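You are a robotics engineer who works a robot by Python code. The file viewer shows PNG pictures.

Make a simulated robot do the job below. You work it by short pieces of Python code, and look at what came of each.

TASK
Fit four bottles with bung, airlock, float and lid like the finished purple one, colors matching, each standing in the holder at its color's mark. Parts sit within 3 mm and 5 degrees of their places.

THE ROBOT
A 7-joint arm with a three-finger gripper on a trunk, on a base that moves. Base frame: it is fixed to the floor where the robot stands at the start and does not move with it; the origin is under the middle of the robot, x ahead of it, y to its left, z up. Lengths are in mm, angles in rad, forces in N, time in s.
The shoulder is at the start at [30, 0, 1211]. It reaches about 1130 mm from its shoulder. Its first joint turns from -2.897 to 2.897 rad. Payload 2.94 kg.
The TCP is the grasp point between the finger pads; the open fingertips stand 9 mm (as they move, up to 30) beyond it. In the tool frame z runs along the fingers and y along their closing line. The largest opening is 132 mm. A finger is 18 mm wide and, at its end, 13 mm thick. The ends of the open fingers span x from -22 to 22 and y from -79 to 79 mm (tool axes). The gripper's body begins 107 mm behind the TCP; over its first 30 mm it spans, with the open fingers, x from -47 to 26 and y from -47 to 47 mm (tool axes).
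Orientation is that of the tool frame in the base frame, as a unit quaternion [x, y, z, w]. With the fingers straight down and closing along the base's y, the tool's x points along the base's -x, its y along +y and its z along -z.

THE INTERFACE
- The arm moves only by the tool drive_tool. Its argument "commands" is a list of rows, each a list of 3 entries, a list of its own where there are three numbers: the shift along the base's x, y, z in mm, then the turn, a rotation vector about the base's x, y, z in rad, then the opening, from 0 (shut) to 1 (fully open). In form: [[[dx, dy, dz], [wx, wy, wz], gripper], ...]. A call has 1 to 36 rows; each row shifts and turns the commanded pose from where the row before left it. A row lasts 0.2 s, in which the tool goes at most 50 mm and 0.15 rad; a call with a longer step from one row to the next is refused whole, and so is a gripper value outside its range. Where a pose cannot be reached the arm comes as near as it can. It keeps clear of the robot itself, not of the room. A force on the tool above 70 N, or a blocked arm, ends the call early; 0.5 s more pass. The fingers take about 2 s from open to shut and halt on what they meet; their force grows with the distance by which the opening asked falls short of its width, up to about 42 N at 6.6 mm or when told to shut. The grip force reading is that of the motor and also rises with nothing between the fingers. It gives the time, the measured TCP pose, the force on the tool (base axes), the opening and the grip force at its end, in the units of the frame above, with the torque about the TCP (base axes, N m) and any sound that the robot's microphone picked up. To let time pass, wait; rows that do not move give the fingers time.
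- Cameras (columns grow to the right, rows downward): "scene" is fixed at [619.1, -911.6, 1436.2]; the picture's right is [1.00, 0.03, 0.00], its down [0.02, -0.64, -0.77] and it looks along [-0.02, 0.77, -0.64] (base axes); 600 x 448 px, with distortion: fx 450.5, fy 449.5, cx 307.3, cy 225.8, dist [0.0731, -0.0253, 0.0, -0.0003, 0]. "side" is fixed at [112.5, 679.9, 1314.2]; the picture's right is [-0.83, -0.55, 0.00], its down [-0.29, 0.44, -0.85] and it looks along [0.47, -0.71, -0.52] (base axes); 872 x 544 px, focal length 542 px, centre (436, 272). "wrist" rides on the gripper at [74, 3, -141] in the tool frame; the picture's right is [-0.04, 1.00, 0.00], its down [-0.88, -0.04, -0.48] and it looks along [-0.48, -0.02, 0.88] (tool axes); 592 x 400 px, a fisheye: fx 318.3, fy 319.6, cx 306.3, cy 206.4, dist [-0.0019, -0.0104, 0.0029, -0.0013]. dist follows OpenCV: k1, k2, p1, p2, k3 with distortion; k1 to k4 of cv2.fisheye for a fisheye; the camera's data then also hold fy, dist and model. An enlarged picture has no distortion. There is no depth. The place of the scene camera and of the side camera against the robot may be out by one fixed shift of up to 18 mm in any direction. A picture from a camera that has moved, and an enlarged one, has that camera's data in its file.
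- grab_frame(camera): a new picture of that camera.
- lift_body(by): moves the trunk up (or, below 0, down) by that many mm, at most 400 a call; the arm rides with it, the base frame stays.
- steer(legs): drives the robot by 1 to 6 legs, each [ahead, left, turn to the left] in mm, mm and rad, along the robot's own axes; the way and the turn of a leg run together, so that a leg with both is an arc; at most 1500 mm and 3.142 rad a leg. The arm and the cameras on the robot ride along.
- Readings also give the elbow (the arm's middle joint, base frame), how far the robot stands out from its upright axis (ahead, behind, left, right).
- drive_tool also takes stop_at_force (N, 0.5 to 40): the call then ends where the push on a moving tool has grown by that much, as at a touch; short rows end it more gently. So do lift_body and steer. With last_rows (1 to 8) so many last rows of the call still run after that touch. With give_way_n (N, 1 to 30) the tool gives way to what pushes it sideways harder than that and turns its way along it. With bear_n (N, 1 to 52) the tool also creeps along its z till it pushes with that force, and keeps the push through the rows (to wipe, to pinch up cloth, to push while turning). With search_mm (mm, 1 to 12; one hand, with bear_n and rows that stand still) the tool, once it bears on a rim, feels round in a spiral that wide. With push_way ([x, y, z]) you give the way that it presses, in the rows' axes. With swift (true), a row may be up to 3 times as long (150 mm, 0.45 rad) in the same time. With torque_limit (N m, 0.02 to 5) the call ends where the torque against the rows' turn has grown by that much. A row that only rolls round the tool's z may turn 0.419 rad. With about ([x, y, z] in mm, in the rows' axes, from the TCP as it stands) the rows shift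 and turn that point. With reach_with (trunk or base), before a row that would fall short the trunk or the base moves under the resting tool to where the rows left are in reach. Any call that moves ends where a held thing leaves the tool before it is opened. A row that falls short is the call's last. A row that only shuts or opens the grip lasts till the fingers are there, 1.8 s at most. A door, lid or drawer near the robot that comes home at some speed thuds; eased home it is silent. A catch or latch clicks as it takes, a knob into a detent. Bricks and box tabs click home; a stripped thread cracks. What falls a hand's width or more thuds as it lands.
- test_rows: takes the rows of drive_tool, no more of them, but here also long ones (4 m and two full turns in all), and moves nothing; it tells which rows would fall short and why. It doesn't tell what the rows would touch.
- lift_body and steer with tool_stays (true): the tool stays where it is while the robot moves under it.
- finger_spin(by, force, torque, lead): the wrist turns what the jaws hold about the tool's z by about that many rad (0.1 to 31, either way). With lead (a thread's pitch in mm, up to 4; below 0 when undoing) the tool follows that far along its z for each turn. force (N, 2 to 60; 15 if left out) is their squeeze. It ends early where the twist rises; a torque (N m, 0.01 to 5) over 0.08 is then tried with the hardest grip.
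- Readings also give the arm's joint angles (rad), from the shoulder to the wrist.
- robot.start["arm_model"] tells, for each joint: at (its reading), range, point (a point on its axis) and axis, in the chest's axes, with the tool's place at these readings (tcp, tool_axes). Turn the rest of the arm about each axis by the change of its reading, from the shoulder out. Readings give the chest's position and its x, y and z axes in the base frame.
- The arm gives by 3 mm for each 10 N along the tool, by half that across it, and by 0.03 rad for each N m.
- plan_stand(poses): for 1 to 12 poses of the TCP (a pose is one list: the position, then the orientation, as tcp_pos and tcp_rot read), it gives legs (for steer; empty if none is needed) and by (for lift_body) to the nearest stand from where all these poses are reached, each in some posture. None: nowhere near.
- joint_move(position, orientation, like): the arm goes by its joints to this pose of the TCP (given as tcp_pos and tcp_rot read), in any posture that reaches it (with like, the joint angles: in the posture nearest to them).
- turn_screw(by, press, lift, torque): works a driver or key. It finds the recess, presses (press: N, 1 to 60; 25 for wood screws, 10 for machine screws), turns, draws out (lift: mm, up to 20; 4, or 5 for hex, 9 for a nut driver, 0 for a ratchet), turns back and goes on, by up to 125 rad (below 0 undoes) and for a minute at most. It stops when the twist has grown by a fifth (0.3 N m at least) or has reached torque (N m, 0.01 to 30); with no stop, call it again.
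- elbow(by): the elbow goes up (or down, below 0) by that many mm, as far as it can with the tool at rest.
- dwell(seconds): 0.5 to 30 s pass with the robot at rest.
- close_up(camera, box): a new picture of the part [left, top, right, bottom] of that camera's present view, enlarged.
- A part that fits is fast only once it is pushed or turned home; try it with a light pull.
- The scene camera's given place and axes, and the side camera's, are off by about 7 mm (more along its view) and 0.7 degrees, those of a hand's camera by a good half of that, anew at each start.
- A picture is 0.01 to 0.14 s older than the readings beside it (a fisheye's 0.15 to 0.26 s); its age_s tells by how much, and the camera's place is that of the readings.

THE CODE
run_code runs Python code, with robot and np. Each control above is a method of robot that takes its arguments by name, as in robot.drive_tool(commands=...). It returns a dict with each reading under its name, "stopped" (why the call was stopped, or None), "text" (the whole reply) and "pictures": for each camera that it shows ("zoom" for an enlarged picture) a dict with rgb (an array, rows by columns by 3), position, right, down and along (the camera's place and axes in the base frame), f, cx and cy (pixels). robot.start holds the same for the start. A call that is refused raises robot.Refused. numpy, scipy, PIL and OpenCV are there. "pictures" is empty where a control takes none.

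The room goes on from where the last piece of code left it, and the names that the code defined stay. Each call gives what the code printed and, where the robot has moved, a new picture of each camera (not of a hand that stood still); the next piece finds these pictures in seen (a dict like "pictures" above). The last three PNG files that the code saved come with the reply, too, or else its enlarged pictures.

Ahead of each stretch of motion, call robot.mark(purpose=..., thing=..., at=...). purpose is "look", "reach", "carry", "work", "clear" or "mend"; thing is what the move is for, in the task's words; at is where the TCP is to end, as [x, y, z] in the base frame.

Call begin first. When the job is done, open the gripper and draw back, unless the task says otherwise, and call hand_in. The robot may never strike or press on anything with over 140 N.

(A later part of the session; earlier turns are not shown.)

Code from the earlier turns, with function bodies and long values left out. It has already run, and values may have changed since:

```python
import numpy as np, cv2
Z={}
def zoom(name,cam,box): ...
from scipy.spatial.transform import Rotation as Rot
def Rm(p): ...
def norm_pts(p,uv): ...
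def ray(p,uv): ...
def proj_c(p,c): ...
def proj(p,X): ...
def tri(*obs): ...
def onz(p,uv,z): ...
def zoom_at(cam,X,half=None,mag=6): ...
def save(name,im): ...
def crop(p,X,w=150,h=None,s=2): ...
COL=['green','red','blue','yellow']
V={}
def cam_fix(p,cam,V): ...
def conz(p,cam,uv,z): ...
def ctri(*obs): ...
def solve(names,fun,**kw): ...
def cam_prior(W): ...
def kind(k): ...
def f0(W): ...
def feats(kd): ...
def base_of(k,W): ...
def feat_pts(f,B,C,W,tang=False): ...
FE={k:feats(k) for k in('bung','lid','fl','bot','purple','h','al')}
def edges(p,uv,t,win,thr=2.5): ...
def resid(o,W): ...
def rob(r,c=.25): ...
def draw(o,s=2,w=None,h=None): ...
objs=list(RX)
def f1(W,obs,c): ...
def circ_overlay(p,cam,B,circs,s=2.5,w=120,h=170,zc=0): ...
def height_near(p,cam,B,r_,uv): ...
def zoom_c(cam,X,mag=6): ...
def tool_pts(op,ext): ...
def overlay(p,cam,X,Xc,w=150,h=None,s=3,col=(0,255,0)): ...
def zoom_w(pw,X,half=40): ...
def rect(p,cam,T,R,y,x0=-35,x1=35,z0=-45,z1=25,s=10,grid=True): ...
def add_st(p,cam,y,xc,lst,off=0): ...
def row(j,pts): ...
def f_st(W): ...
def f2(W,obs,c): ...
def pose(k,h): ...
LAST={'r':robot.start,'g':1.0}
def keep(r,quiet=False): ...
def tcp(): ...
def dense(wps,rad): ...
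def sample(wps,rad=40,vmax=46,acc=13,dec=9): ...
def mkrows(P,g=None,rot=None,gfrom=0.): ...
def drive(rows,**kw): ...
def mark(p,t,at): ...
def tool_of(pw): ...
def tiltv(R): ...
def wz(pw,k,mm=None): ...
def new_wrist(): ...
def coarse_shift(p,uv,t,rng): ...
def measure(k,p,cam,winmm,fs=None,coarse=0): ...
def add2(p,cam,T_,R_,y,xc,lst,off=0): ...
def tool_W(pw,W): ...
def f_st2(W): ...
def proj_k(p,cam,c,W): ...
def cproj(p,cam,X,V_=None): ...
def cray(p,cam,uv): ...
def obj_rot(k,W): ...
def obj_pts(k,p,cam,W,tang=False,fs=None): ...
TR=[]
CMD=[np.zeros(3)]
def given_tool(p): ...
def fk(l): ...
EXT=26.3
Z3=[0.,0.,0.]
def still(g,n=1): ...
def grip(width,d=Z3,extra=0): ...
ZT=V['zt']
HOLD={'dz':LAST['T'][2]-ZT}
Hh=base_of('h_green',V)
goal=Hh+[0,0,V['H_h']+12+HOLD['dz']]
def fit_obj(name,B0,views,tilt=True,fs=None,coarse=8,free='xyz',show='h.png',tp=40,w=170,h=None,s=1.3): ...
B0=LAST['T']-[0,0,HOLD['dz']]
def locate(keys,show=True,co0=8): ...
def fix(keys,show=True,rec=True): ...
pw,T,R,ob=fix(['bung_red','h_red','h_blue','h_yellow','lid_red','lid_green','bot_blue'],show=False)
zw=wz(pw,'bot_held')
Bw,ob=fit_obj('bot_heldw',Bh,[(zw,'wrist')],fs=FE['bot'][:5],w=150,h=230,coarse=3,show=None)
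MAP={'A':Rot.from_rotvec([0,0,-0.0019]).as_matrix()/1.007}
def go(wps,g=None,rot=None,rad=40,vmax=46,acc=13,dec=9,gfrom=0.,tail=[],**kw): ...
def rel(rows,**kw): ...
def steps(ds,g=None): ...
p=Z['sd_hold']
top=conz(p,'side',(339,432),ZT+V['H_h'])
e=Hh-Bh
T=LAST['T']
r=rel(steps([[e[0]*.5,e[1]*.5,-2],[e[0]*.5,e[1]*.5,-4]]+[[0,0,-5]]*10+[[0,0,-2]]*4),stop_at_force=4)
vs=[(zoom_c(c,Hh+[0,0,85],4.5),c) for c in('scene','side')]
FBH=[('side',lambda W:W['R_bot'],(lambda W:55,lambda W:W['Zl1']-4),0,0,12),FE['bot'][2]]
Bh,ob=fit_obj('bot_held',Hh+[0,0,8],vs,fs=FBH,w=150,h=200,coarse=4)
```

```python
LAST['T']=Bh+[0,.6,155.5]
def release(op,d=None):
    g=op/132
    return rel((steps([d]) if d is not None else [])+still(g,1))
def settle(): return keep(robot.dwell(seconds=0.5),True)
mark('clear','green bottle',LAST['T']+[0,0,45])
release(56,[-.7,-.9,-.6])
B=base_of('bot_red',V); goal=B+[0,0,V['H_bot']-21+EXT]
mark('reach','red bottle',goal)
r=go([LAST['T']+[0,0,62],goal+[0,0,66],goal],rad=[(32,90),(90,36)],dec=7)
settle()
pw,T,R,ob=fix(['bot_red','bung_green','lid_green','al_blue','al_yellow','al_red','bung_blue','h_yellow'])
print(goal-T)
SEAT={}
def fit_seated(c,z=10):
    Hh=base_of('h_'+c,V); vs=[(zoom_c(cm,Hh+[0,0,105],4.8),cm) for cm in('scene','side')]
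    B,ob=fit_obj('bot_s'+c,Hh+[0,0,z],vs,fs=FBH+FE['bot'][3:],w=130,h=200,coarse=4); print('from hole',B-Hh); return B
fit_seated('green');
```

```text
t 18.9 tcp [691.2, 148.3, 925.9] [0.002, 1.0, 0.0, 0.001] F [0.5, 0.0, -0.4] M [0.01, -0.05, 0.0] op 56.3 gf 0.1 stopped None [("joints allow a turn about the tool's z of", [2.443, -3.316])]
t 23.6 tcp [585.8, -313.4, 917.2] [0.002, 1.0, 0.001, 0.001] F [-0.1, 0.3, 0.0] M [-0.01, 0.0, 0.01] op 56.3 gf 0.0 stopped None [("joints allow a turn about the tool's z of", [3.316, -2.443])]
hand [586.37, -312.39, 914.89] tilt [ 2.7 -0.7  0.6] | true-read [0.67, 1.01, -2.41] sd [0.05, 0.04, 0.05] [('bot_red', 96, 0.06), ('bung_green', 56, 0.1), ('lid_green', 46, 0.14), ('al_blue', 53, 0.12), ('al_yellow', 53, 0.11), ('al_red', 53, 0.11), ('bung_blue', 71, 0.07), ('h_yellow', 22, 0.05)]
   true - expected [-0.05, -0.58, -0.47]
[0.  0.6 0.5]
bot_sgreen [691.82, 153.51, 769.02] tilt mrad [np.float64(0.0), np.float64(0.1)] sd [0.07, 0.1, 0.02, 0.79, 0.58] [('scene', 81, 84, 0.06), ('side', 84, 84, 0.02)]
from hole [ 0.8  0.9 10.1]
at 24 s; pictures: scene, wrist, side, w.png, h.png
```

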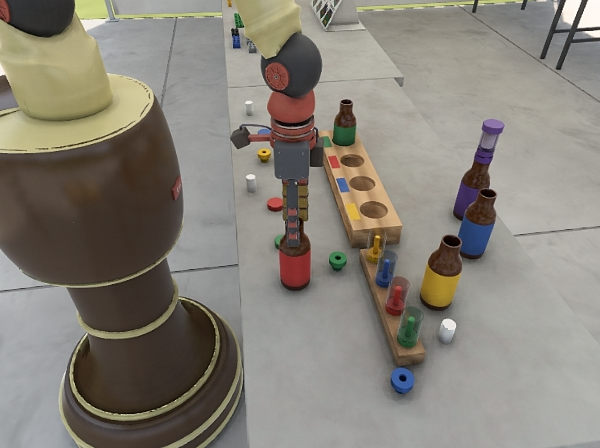

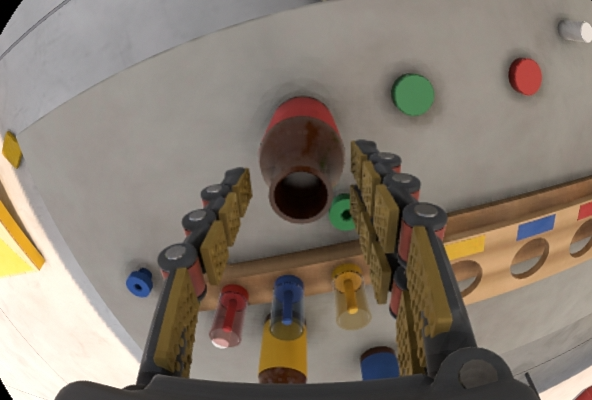

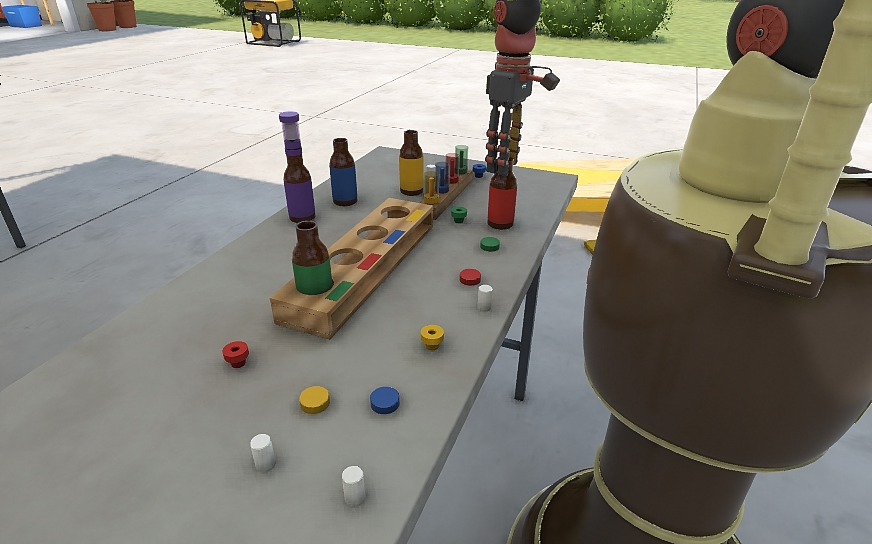

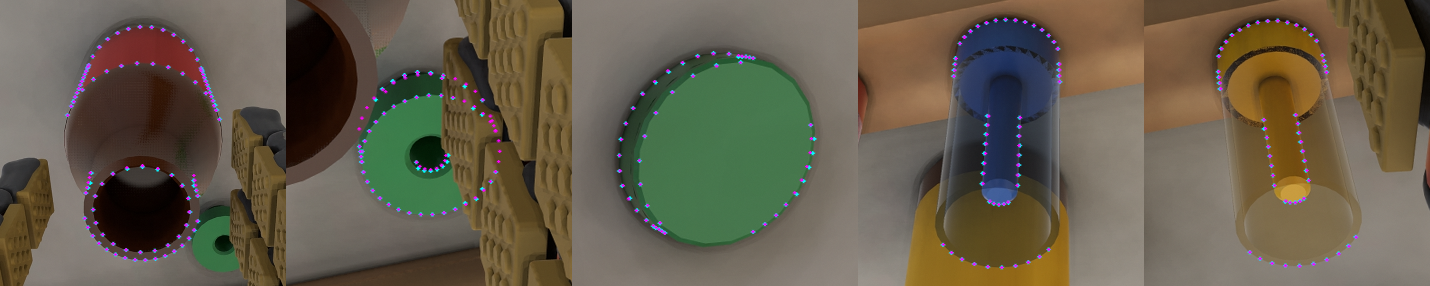

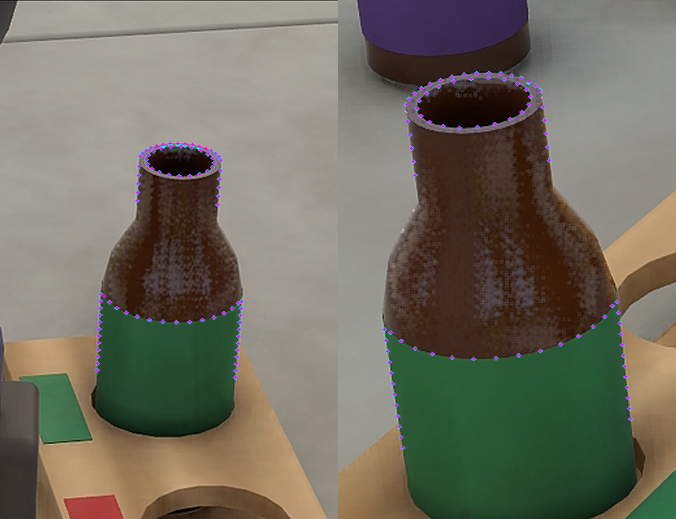

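```python
def carry_bottle(c,mids,rads,lift):
    B=base_of('bot_'+c,V); d=np.r_[(B-LAST['T'])[:2],0]
    mark('reach',c+' bottle',LAST['T']+d)
    r=grip(24,d if np.linalg.norm(d)>.7 else Z3)
    assert 30<r['opening']<34 and r['gripper_force']>30
    HOLD['dz']=LAST['T'][2]-ZT
    Hh=base_of('h_'+c,V); goal=Hh+[0,0,V['H_h']+9+HOLD['dz']]
    mark('carry',c+' bottle',goal)
    r=go([LAST['T']+[0,0,lift]]+mids+[goal+[0,0,lift-61]]+[goal],rad=rads,dec=7,tail=still(LAST['g'],2))
    B0=LAST['T']-[0,0,HOLD['dz']]
    vs=[(zoom_c(cm,B0+[0,0,65],4.5),cm) for cm in('scene','side')]
    Bh,ob=fit_obj('bot_held',B0,vs,fs=FE['bot'][:3],w=150,h=230,coarse=6)
    print('offset',Bh-Hh); return Bh,Hh
Bh,Hh=carry_bottle('red',[],[(75,110),(110,34)],95)
```

```text
t 25.9 tcp [585.8, -313.1, 917.7] [0.002, 1.0, 0.001, 0.001] F [0.3, -0.3, 1.1] M [0.0, -0.04, -0.02] op 32.1 gf 41.2 stopped None [('mean force', [0.1, -0.38, 0.54]), ("joints allow a turn about the tool's z of", [3.316, -2.443])]
t 30.0 tcp [708.9, 48.2, 979.2] [0.002, 1.0, 0.0, 0.001] F [-0.6, 0.4, -3.1] M [-0.01, -0.05, -0.01] op 32.1 gf 40.7 stopped None [('mean force', [0.01, 0.08, -2.85]), ("joints allow a turn about the tool's z of", [2.618, -3.142])]
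bot_held [708.67, 54.12, 820.41] tilt mrad [np.float64(1.0), np.float64(2.7)] sd [0.07, 0.08, 0.03, 0.91, 0.9] [('scene', 52, 52, 0.08), ('side', 52, 52, 0.06)]
offset [-1.7  0.4 61.5]
at 30 s; pictures: scene, wrist, side, h.png
```

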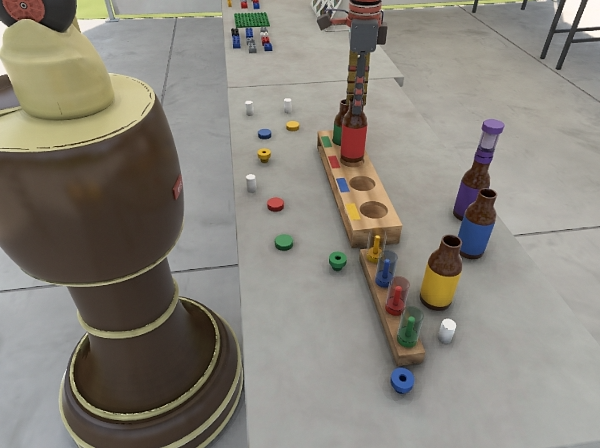

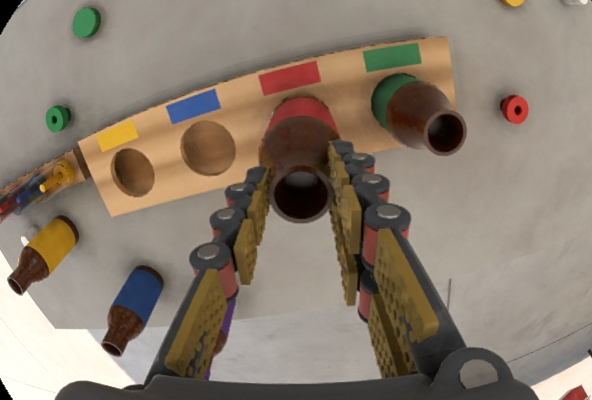

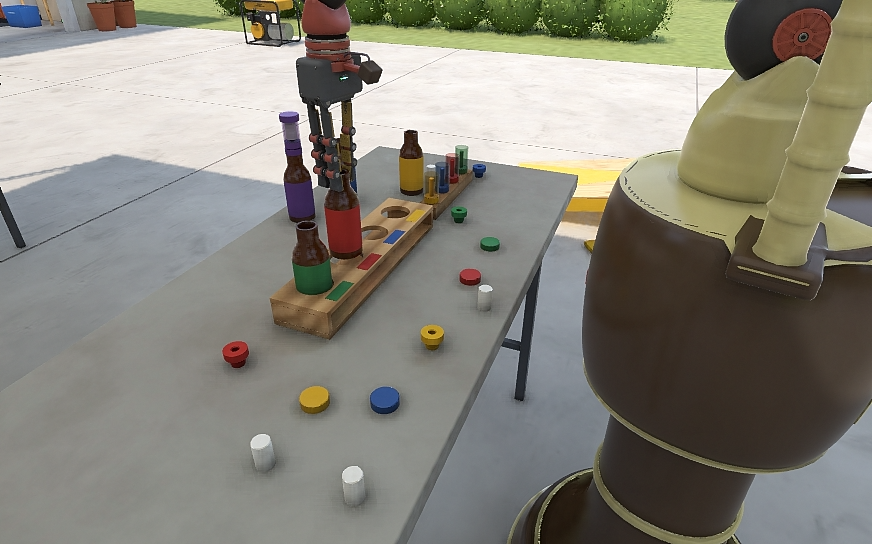

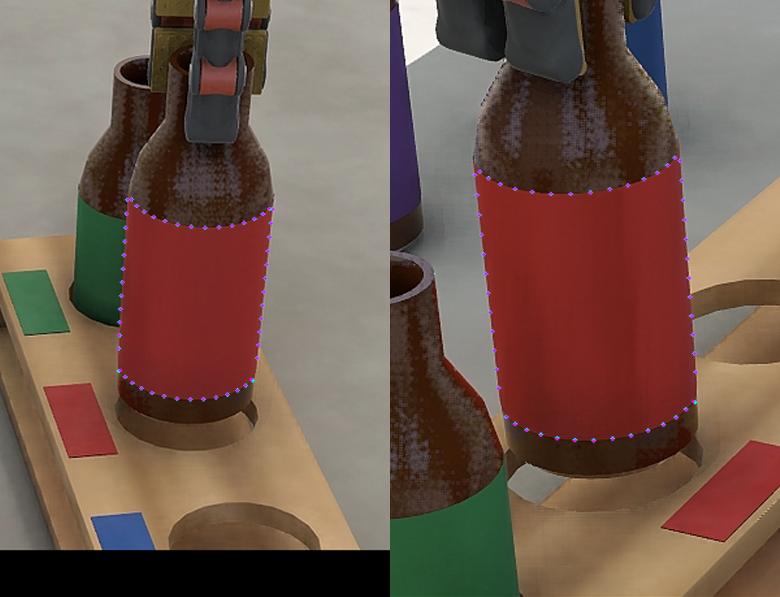

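```python
def lower_bottle(c,Bh,Hh,k=.8):
    e=(Hh-Bh)*k; D=(Bh[2]-Hh[2]-10.1)/1.007+.6
    mark('carry',c+' bottle',LAST['T']+[e[0],e[1],-D])
    n=int(np.ceil((D-8)/5))
    r=rel(steps([[e[0]*.6,e[1]*.6,-2],[e[0]*.4,e[1]*.4,-3]]+[[0,0,-(D-8)/n]]*n+[[0,0,-2],[0,0,-1]]),stop_at_force=7)
    vs=[(zoom_c(cm,Hh+[0,0,85],4.5),cm) for cm in('scene','side')]
    B,ob=fit_obj('bot_held',Hh+[0,0,10],vs,fs=FBH,w=150,h=200,coarse=4)
    print('offset',B-Hh); LAST['T']=B+[0,0,HOLD['dz']]; return B
B=lower_bottle('red',Bh,Hh)
```

```text
t 32.9 tcp [709.2, 48.9, 927.7] [0.002, 1.0, 0.0, 0.0] F [-0.3, -0.3, -3.0] M [-0.01, 0.02, 0.03] op 32.1 gf 41.0 stopped None [("joints allow a turn about the tool's z of", [2.618, -3.142])]
bot_held [710.72, 54.27, 769.66] tilt mrad [np.float64(2.9), np.float64(3.1)] sd [0.11, 0.13, 0.04, 1.32, 1.36] [('scene', 38, 38, 0.06), ('side', 38, 38, 0.03)]
offset [ 0.4  0.6 10.8]
at 33 s; pictures: scene, wrist, side, h.png
```

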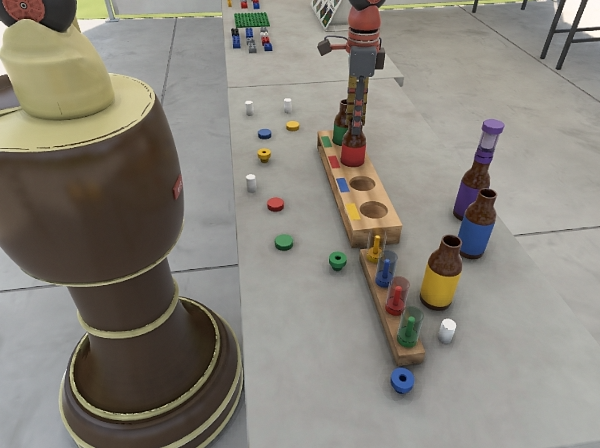

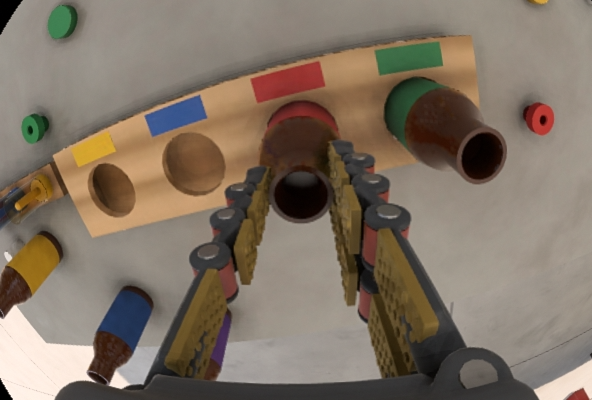

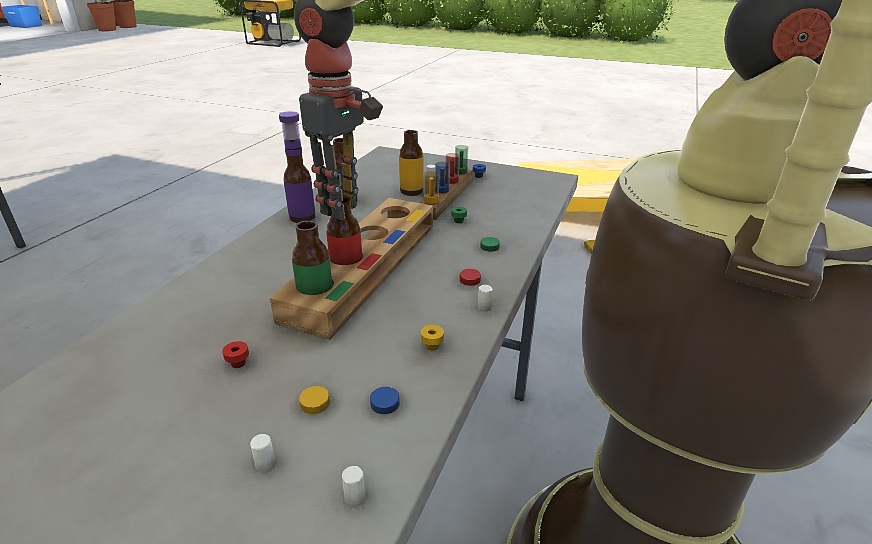

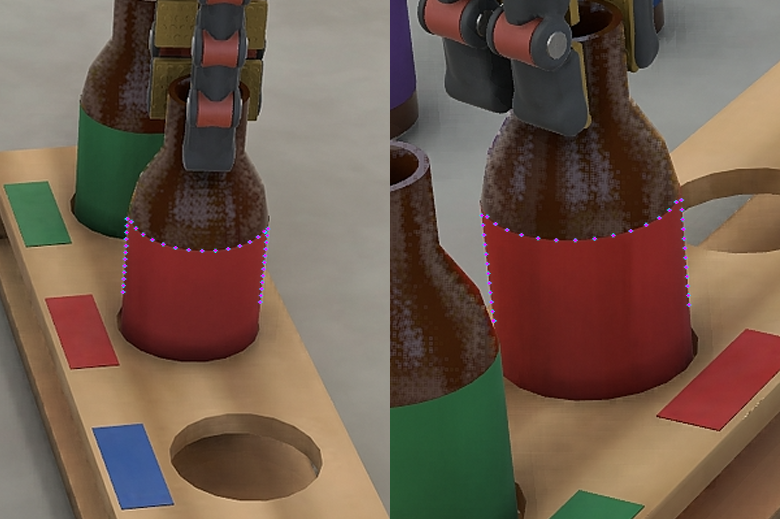

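```python
mark('clear','red bottle',LAST['T']+[0,0,45])
release(56,[0,0,-.8])
B=base_of('bot_blue',V); goal=B+[0,0,V['H_bot']-21+EXT]
mark('reach','blue bottle',goal)
a=LAST['T']+[0,0,56]
r=go([a,np.array([850,-160,a[2]]),goal+[0,0,62],goal],rad=[(28,70),60,(50,32)],dec=7)
settle()
pw,T,R,ob=fix(['bot_blue','purple','bot_yellow','fl4'])
print(goal-T)
fit_seated('red');
```

```text
t 34.0 tcp [710.6, 48.7, 928.1] [0.002, 1.0, 0.0, 0.0] F [0.0, 0.0, 0.0] M [-0.02, -0.04, -0.02] op 55.5 gf 0.1 stopped None [("joints allow a turn about the tool's z of", [2.618, -3.142])]
t 38.1 tcp [946.1, -215.6, 917.4] [0.002, 1.0, 0.0, 0.0] F [-0.7, 0.2, 0.2] M [-0.02, -0.05, 0.0] op 55.5 gf 0.1 stopped None [("joints allow a turn about the tool's z of", [3.142, -2.793])]
hand [949.09, -211.27, 915.58] tilt [ 1.7 -1.1  0.6] | true-read [2.99, 4.33, -1.82] sd [0.04, 0.05, 0.02] [('bot_blue', 98, 0.15), ('purple', 81, 0.11), ('bot_yellow', 98, 0.13), ('fl4', 16, 0.4)]
   true - expected [0.11, -1.28, 0.23]
[-0.1  1.3 -0.2]
bot_sred [711.13, 53.9, 768.96] tilt mrad [np.float64(1.7), np.float64(0.2)] sd [0.07, 0.11, 0.02, 0.87, 0.58] [('scene', 83, 84, 0.06), ('side', 83, 84, 0.05)]
from hole [ 0.8  0.2 10.1]
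at 39 s; pictures: scene, wrist, side, w.png, h.png
```

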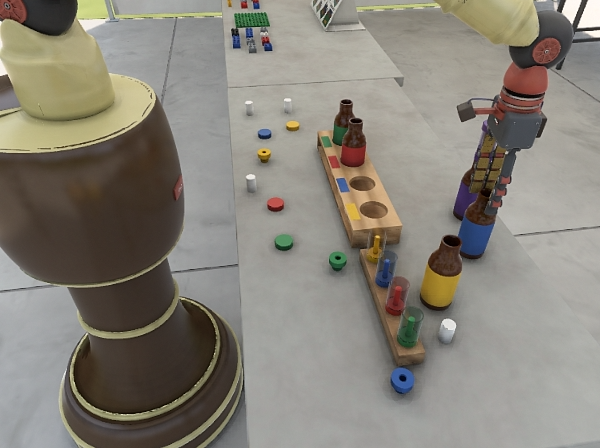

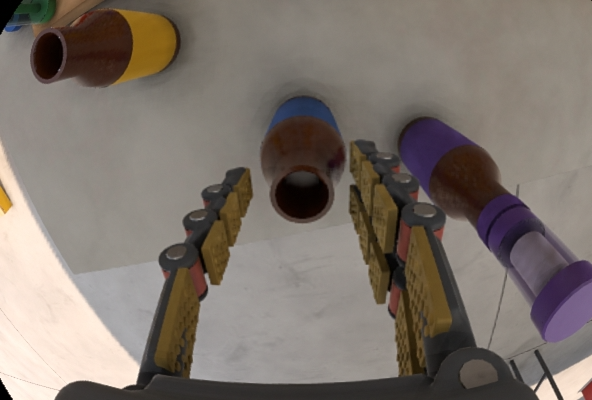

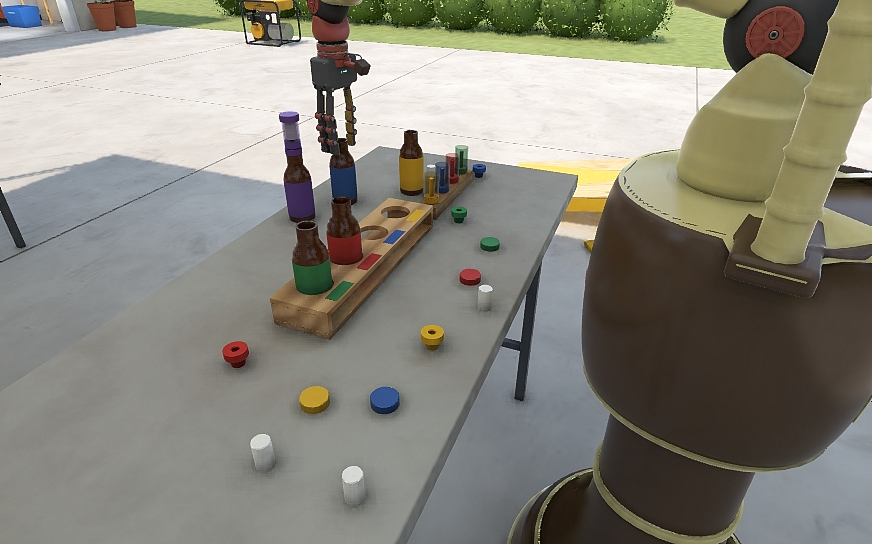

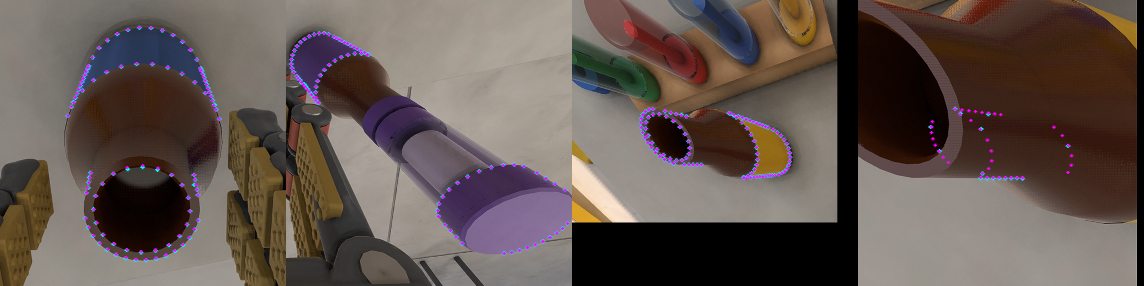

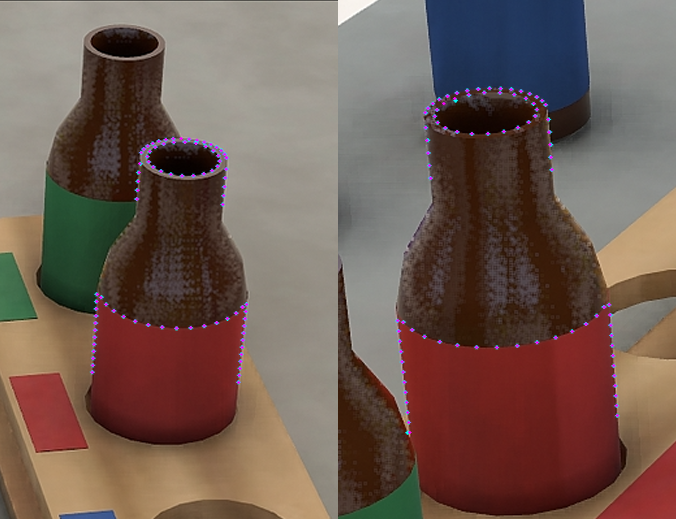

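```python
Bh,Hh=carry_bottle('blue',[],[(70,90),(90,30)],92)
```

```text
t 39.5 tcp [945.8, -213.8, 916.9] [0.002, 1.0, 0.001, 0.0] F [-0.3, -1.1, -1.0] M [-0.03, 0.03, -0.03] op 32.2 gf 23.0 stopped None [("joints allow a turn about the tool's z of", [3.142, -2.793])]
Traceback (most recent call last):
  File "code37", line 2, in <module>
    Bh,Hh=carry_bottle('blue',[],[(70,90),(90,30)],92)
          ~~~~~~~~~~~~^^^^^^^^^^^^^^^^^^^^^^^^^^^^^^^^
  File "code34", line 6, in carry_bottle
    assert 30<r['opening']<34 and r['gripper_force']>30
           ^^^^^^^^^^^^^^^^^^^^^^^^^^^^^^^^^^^^^^^^^^^^
AssertionError
at 40 s; pictures: scene, wrist, side
```

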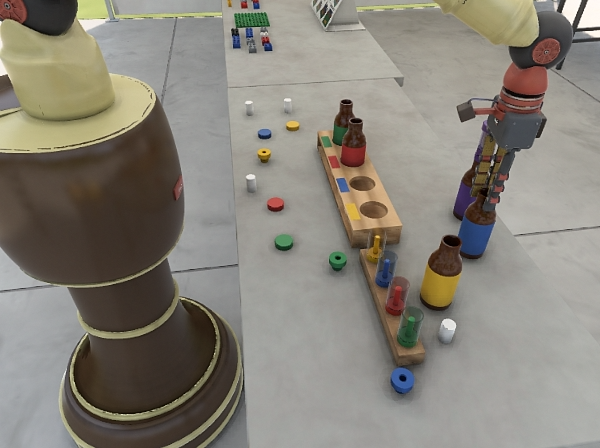

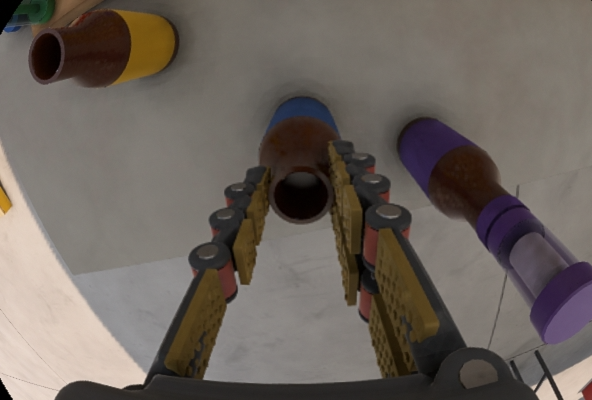

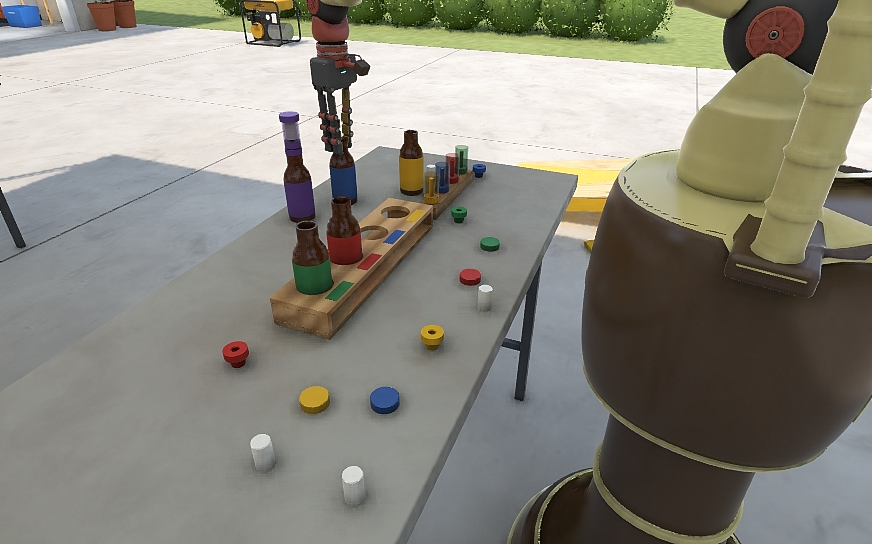

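```python
def grip(width,d=Z3,extra=0):
    g=max(0,width)/132
    return rel((steps([d]) if np.any(d) else [])+still(g,1+extra))
def carry_bottle2(c,mids,rads,lift):
    HOLD['dz']=LAST['T'][2]-ZT
    Hh=base_of('h_'+c,V); goal=Hh+[0,0,V['H_h']+9+HOLD['dz']]
    mark('carry',c+' bottle',goal)
    r=go([LAST['T']+[0,0,lift]]+mids+[goal+[0,0,lift-61]]+[goal],rad=rads,dec=7,tail=still(LAST['g'],2))
    B0=LAST['T']-[0,0,HOLD['dz']]
    vs=[(zoom_c(cm,B0+[0,0,65],4.5),cm) for cm in('scene','side')]
    Bh,ob=fit_obj('bot_held',B0,vs,fs=FE['bot'][:3],w=150,h=230,coarse=6)
    print('offset',Bh-Hh); return Bh,Hh
r=keep(robot.dwell(seconds=0.5))
assert r['gripper_force']>30
Bh,Hh=carry_bottle2('blue',[],[(70,90),(90,30)],92)
```

```text
t 40.0 tcp [945.8, -213.8, 916.9] [0.002, 1.0, 0.0, 0.0] F [0.8, 0.0, -0.2] M [0.0, 0.01, 0.0] op 32.2 gf 33.8 stopped None [('mean force', [-0.14, -0.54, 0.1])]
t 43.7 tcp [727.0, -50.4, 978.8] [0.002, 1.0, 0.0, 0.0] F [-0.3, 0.1, -3.4] M [0.04, -0.02, 0.0] op 32.2 gf 34.0 stopped None [('mean force', [0.0, -0.29, -2.66]), ("joints allow a turn about the tool's z of", [2.793, -2.967])]
bot_held [729.29, -44.71, 820.92] tilt mrad [np.float64(-1.6), np.float64(0.7)] sd [0.06, 0.09, 0.03, 0.96, 0.83] [('scene', 52, 52, 0.08), ('side', 52, 52, 0.07)]
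offset [-0.3  0.5 62. ]
at 44 s; pictures: scene, wrist, side, h.png
```

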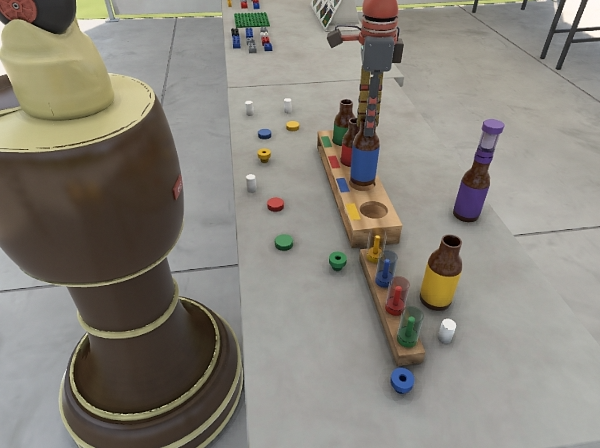

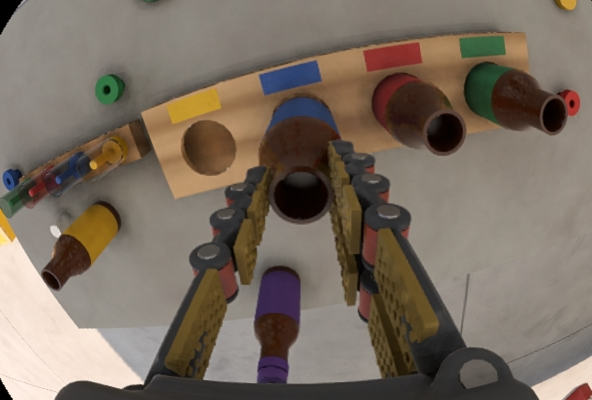

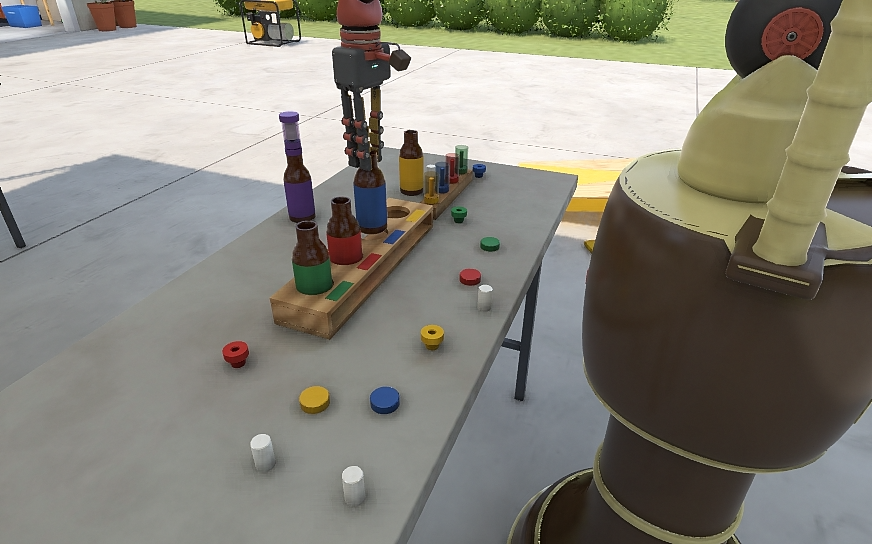

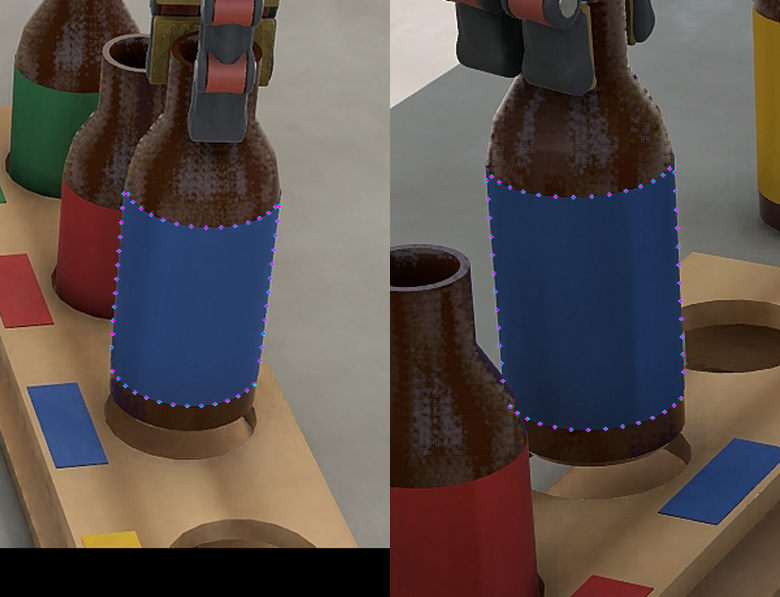

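```python
def lower_bottle(c,Bh,Hh):
    e=Hh-Bh-[.6,.5,0]; D=(Bh[2]-Hh[2]-10.1)/1.007+1.2
    mark('carry',c+' bottle',LAST['T']+[e[0],e[1],-D])
    n=int(np.ceil((D-8)/5))
    r=rel(steps([[e[0]*.6,e[1]*.6,-2],[e[0]*.4,e[1]*.4,-3]]+[[0,0,-(D-8)/n]]*n+[[0,0,-2],[0,0,-1]]),stop_at_force=7)
    vs=[(zoom_c(cm,Hh+[0,0,85],4.5),cm) for cm in('scene','side')]
    B,ob=fit_obj('bot_held',Hh+[0,0,10],vs,fs=FBH,w=150,h=200,coarse=4,show='g.png')
    print('offset',B-Hh); LAST['T']=B+[0,0,HOLD['dz']]; return B
B=lower_bottle('blue',Bh,Hh)
assert B[2]-Hh[2]<11.2 and np.linalg.norm((B-Hh)[:2])<2
mark('clear','blue bottle',LAST['T']+[0,0,45])
release(56)
B=base_of('bot_yellow',V); goal=B+[0,0,V['H_bot']-21+EXT]
mark('reach','yellow bottle',goal)
r=go([LAST['T']+[0,0,58],goal+[0,0,64],goal],rad=[(30,90),(90,34)],dec=7)
settle()
pw,T,R,ob=fix(['bot_yellow','al_red','al_green','al_blue','al_yellow','fl4','bung_blue'])
print(goal-T)
fit_seated('blue');
```

```text
t 46.5 tcp [729.3, -49.5, 927.5] [0.002, 1.0, 0.0, 0.0] F [-0.2, -1.5, -1.6] M [-0.04, 0.03, 0.01] op 32.2 gf 33.8 stopped None [("joints allow a turn about the tool's z of", [2.793, -2.967])]
bot_held [730.18, -45.29, 769.17] tilt mrad [np.float64(1.5), np.float64(1.0)] sd [0.11, 0.15, 0.04, 1.43, 1.3] [('scene', 38, 38, 0.04), ('side', 38, 38, 0.04)]
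offset [ 0.6 -0.1 10.3]
t 47.5 tcp [729.3, -49.9, 926.3] [0.002, 1.0, -0.001, 0.0] F [0.2, 0.0, 0.0] M [-0.02, 0.0, 0.0] op 55.5 gf 0.0 stopped None [('mean force', [-0.08, -0.17, -0.21]), ("joints allow a turn about the tool's z of", [2.793, -2.967])]
t 51.5 tcp [851.2, -351.4, 916.6] [0.002, 1.0, 0.0, 0.0] F [0.5, -0.3, -0.5] M [-0.01, 0.03, -0.01] op 55.5 gf 0.1 stopped None [("joints allow a turn about the tool's z of", [3.316, -2.618])]
hand [852.49, -349.79, 911.81] tilt [-0.9  2.4 -0.1] | true-read [2.69, 1.01, -2.99] sd [0.1, 0.05, 0.04] [('bot_yellow', 96, 0.03), ('al_red', 52, 0.16), ('al_green', 52, 0.15), ('al_blue', 45, 0.22), ('al_yellow', 48, 0.18), ('fl4', 38, 0.13), ('bung_blue', 66, 0.08)]
   true - expected [-0.78, -0.67, -3.54]
[0.8 0.7 3.5]
bot_sblue [730.22, -45.54, 768.97] tilt mrad [np.float64(1.7), np.float64(-0.1)] sd [0.06, 0.12, 0.02, 0.96, 0.56] [('scene', 84, 84, 0.04), ('side', 81, 84, 0.05)]
from hole [ 0.6 -0.4 10.1]
at 52 s; pictures: scene, wrist, side, g.png, w.png, h.png
```

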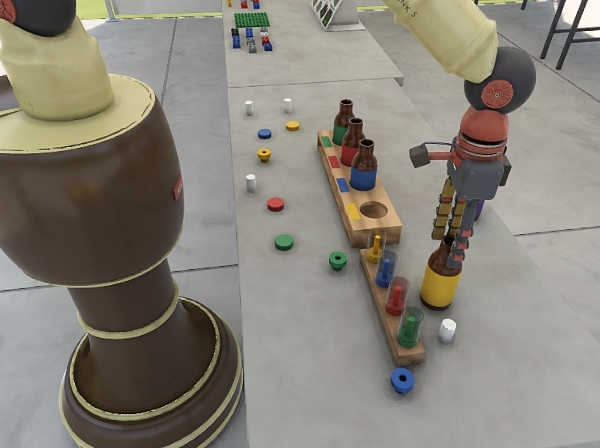

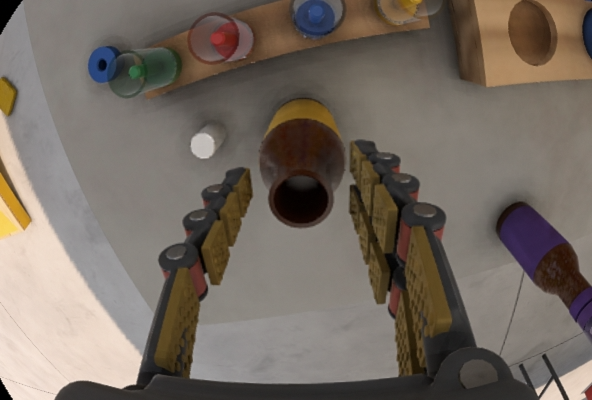

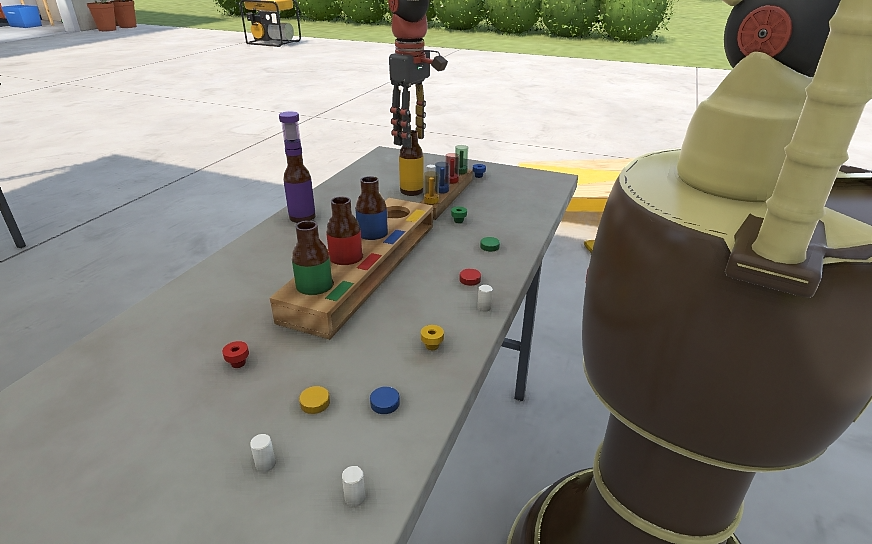

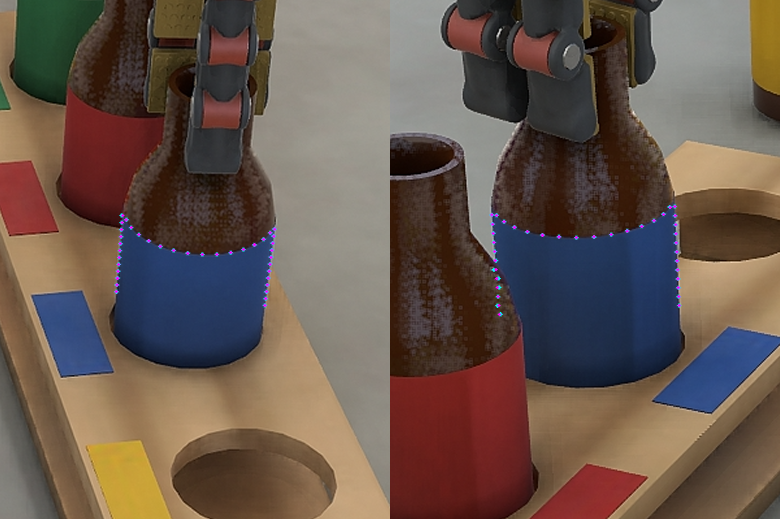

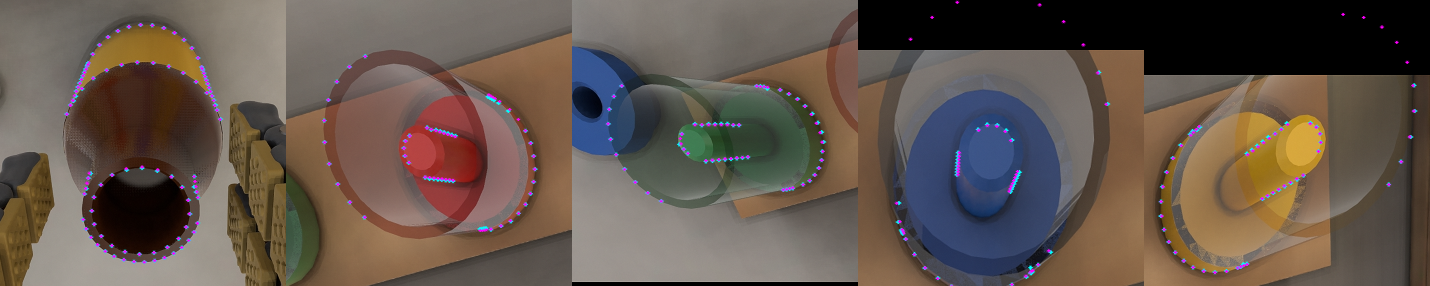

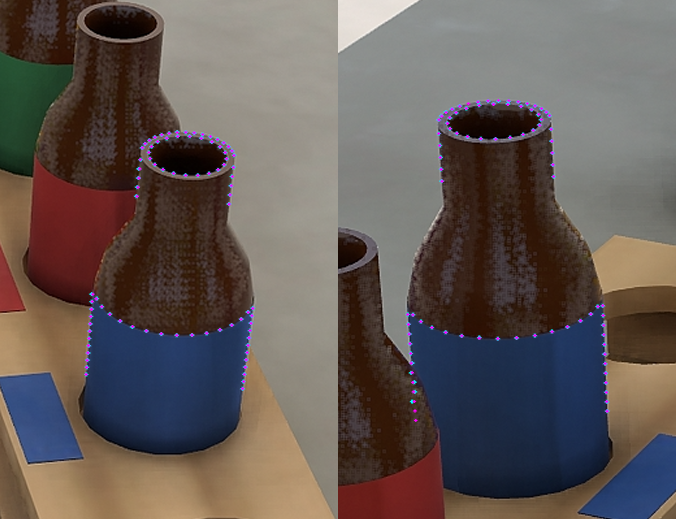

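```python
d=goal-LAST['T']-[0,0,.7]
mark('reach','yellow bottle',LAST['T']+d)
r=grip(24,d,1)
assert 30<r['opening']<34 and r['gripper_force']>20
Bh,Hh=carry_bottle2('yellow',[],[(75,80),(80,46)],112)
```

```text
t 53.5 tcp [851.3, -350.7, 917.4] [0.002, 1.0, 0.0, -0.001] F [0.0, -0.1, -0.1] M [-0.03, 0.02, -0.05] op 32.4 gf 34.2 stopped None [('mean force', [0.05, 0.49, 0.08]), ("joints allow a turn about the tool's z of", [3.316, -2.618])]
t 57.3 tcp [748.3, -147.8, 977.5] [0.002, 1.0, 0.0, -0.001] F [0.6, 0.1, -2.5] M [0.0, -0.02, 0.0] op 32.4 gf 33.9 stopped None [('mean force', [0.14, -0.18, -2.46]), ("joints allow a turn about the tool's z of", [2.967, -2.967])]
bot_held [749.35, -143.75, 818.95] tilt mrad [np.float64(3.0), np.float64(1.6)] sd [0.06, 0.09, 0.03, 0.98, 0.85] [('scene', 52, 52, 0.07), ('side', 52, 52, 0.08)]
offset [ 0.4  0.4 60. ]
at 57 s; pictures: scene, wrist, side, h.png
```

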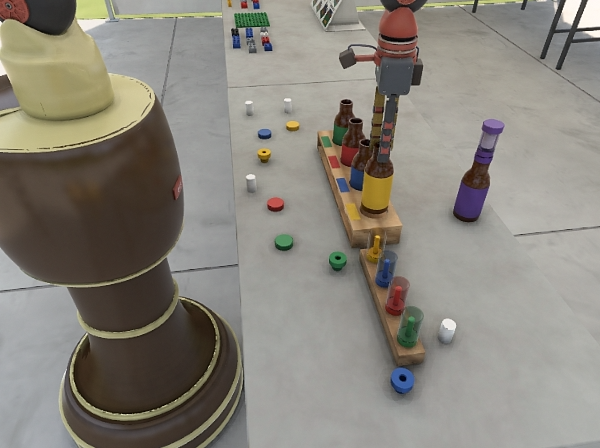

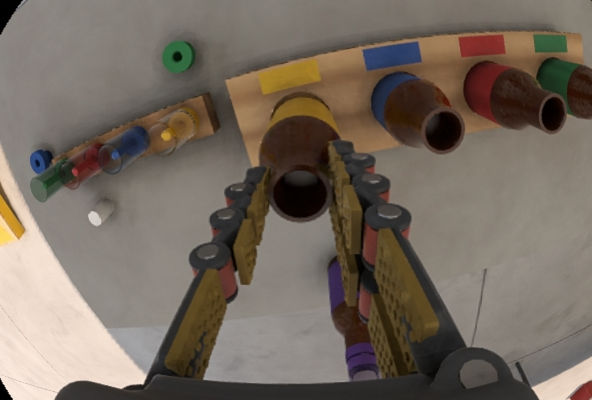

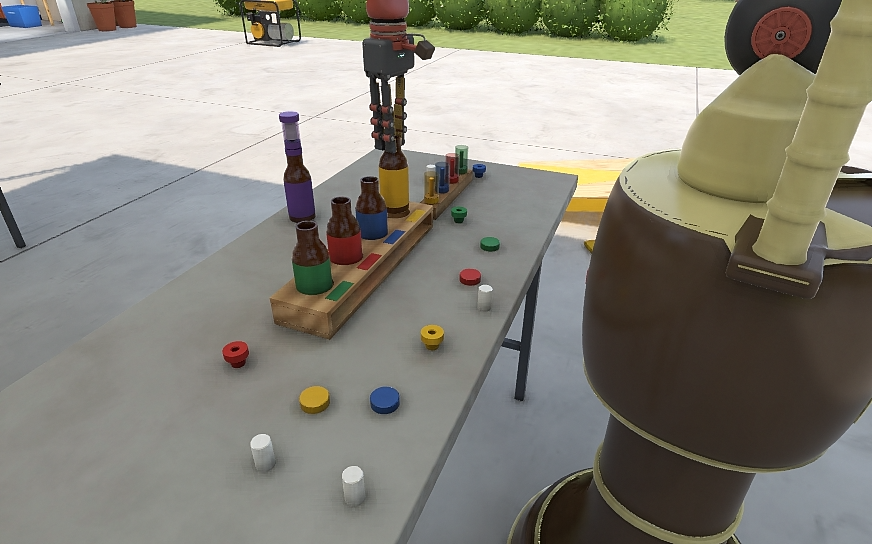

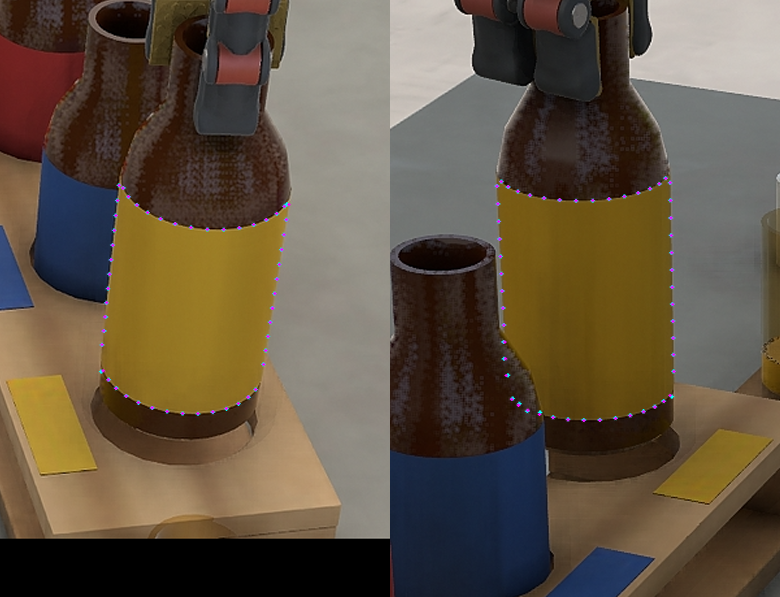

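```python
OB={}
def add_bottle(n,B,top=151.2): OB[n]=[(B[0],B[1],29.5,B[2]+105),(B[0],B[1],24,B[2]+120),(B[0],B[1],17.5 if top<230 else 20,B[2]+top)]
for c in COL: add_bottle('B'+c,base_of('h_'+c,V)+[0,0,10.1])
add_bottle('purple',base_of('purple',V),234)
for k in objs:
    kd=kind(k); B=base_of(k,V)
    if kd in('bung','lid','fl','al'): OB[k]=[(B[0],B[1],V['R_'+kd],ZT+V['H_'+kd])]
u=base_of('h_green',V)-base_of('h_yellow',V); u/=np.linalg.norm(u); nrm=np.array([u[1],-u[0],0])
hc=(base_of('h_green',V)+base_of('h_yellow',V))/2-nrm*11; rc=(base_of('al_green',V)+base_of('al_yellow',V))/2
BOX={'holder':(hc,215,53,ZT+52.3),'rack':(rc,135,25,ZT+32)}
def hand_cloud(op,held=None):
    h=op/2; P=[]
    def box(x0,x1,y0,y1,z0,z1):
        for x in np.linspace(x0,x1,5):
            for y in np.linspace(y0,y1,4):
                for z in np.linspace(z0,z1,3): P.append((x,y,z))
    box(-22,22,h,h+13,-EXT,0); box(-24,24,h,h+21,0,107); box(-9,9,-h-13,-h,-EXT,0); box(-12,12,-h-21,-h,0,107)
    box(-30,65,-47,47,107,200); box(-110,-50,-25,28,112,170)
    if held:
        for r_,z in held:
            for a in np.arange(0,6.28,.4): P.append((r_*np.cos(a),r_*np.sin(a),z))
    return np.array(P)
def clearance(wps,rad,op,held=None,skip=()):
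    pts,s=dense([LAST['T']]+list(wps),rad); ss=np.arange(0,s[-1],4.); Pp=np.c_[[np.interp(ss,s,pts[:,i]) for i in range(3)]].T
    X=(Pp[:,None,:]+hand_cloud(op,held)[None]).reshape(-1,3); out={}
    for n,cs in OB.items():
        if n in skip: continue
        out[n]=min(np.hypot(np.maximum(np.hypot(X[:,0]-x,X[:,1]-y)-r_,0),np.maximum(X[:,2]-z,0)).min() for x,y,r_,z in cs)
    for n,(c,a,b,z) in BOX.items():
        if n in skip: continue
        d=X-c; out[n]=np.linalg.norm(np.maximum(np.c_[abs(d@u)-a,abs(d@nrm)-b,X[:,2]-z],0),axis=1).min()
    o=sorted(out.items(),key=lambda t:t[1])[:4]; print('clearance',[(n,round(float(v),1)) for n,v in o]); return o[0][1]
def safe_go(wps,rad,op,held=None,skip=(),need=6,**kw):
    assert clearance(wps,rad,op,held,skip)>=need,'path too close'
    return go(wps,rad=rad,**kw)
B=lower_bottle('yellow',Bh,Hh)
assert B[2]-Hh[2]<11.2 and np.linalg.norm((B-Hh)[:2])<2
mark('clear','yellow bottle',LAST['T']+[0,0,45])
release(56)
LAST['T']=LAST['T']-[0,0,1.5]
GZ={'bung':17.+EXT}
B=base_of('bung_green',V); goal=B+[0,0,GZ['bung']+4]
mark('reach','green bung',goal)
a=LAST['T']+[0,0,52]
r=safe_go([a,np.r_[goal[:2],a[2]],goal],[(26,60),(75,120)],56,dec=7)
settle()
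pw,T,R,ob=fix(['bung_green','al_yellow','al_blue','al_red','lid_green'])
print(goal-T)
fit_seated('yellow');
```

```text
t 60.2 tcp [747.2, -148.1, 929.3] [0.002, 1.0, 0.0, -0.001] F [-1.1, -0.1, -0.4] M [0.06, 0.02, 0.01] op 32.4 gf 34.1 stopped None [("joints allow a turn about the tool's z of", [2.967, -2.967])]
bot_held [747.43, -143.75, 769.07] tilt mrad [np.float64(6.7), np.float64(1.9)] sd [0.11, 0.17, 0.04, 1.51, 1.33] [('scene', 38, 38, 0.04), ('side', 36, 38, 0.05)]
offset [-1.5  0.4 10.2]
t 61.2 tcp [746.9, -148.1, 927.7] [0.002, 1.0, 0.0, 0.0] F [-0.9, -0.4, 0.0] M [0.0, 0.0, -0.01] op 55.6 gf 0.1 stopped None [('mean force', [-0.18, 0.31, 0.04]), ("joints allow a turn about the tool's z of", [2.967, -2.967])]
clearance [('holder', 6.0), ('Byellow', 8.8), ('bung_green', 10.5), ('rack', 19.4)]
t 64.6 tcp [668.9, -275.9, 811.8] [0.002, 1.0, 0.001, 0.0] F [0.4, 0.6, 0.9] M [0.0, 0.04, -0.01] op 55.6 gf 0.0 stopped None [("joints allow a turn about the tool's z of", [3.316, -2.618])]
hand [670.73, -273.48, 808.27] tilt [-0.5  0.5  0. ] | true-read [1.93, 2.32, -3.63] sd [0.12, 0.09, 0.07] [('bung_green', 66, 0.05), ('al_yellow', 52, 0.05), ('al_blue', 38, 0.06), ('al_red', 45, 0.07), ('lid_green', 29, 0.09)]
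   true - expected [0.74, -1.25, 2.06]
[-0.7  1.2 -2.1]
bot_syellow [747.91, -144.39, 768.97] tilt mrad [np.float64(3.1), np.float64(1.3)] sd [0.08, 0.13, 0.02, 1.01, 0.65] [('scene', 71, 84, 0.05), ('side', 82, 84, 0.06)]
from hole [-1.  -0.3 10.1]
at 65 s; pictures: scene, wrist, side, g.png, w.png, h.png
```

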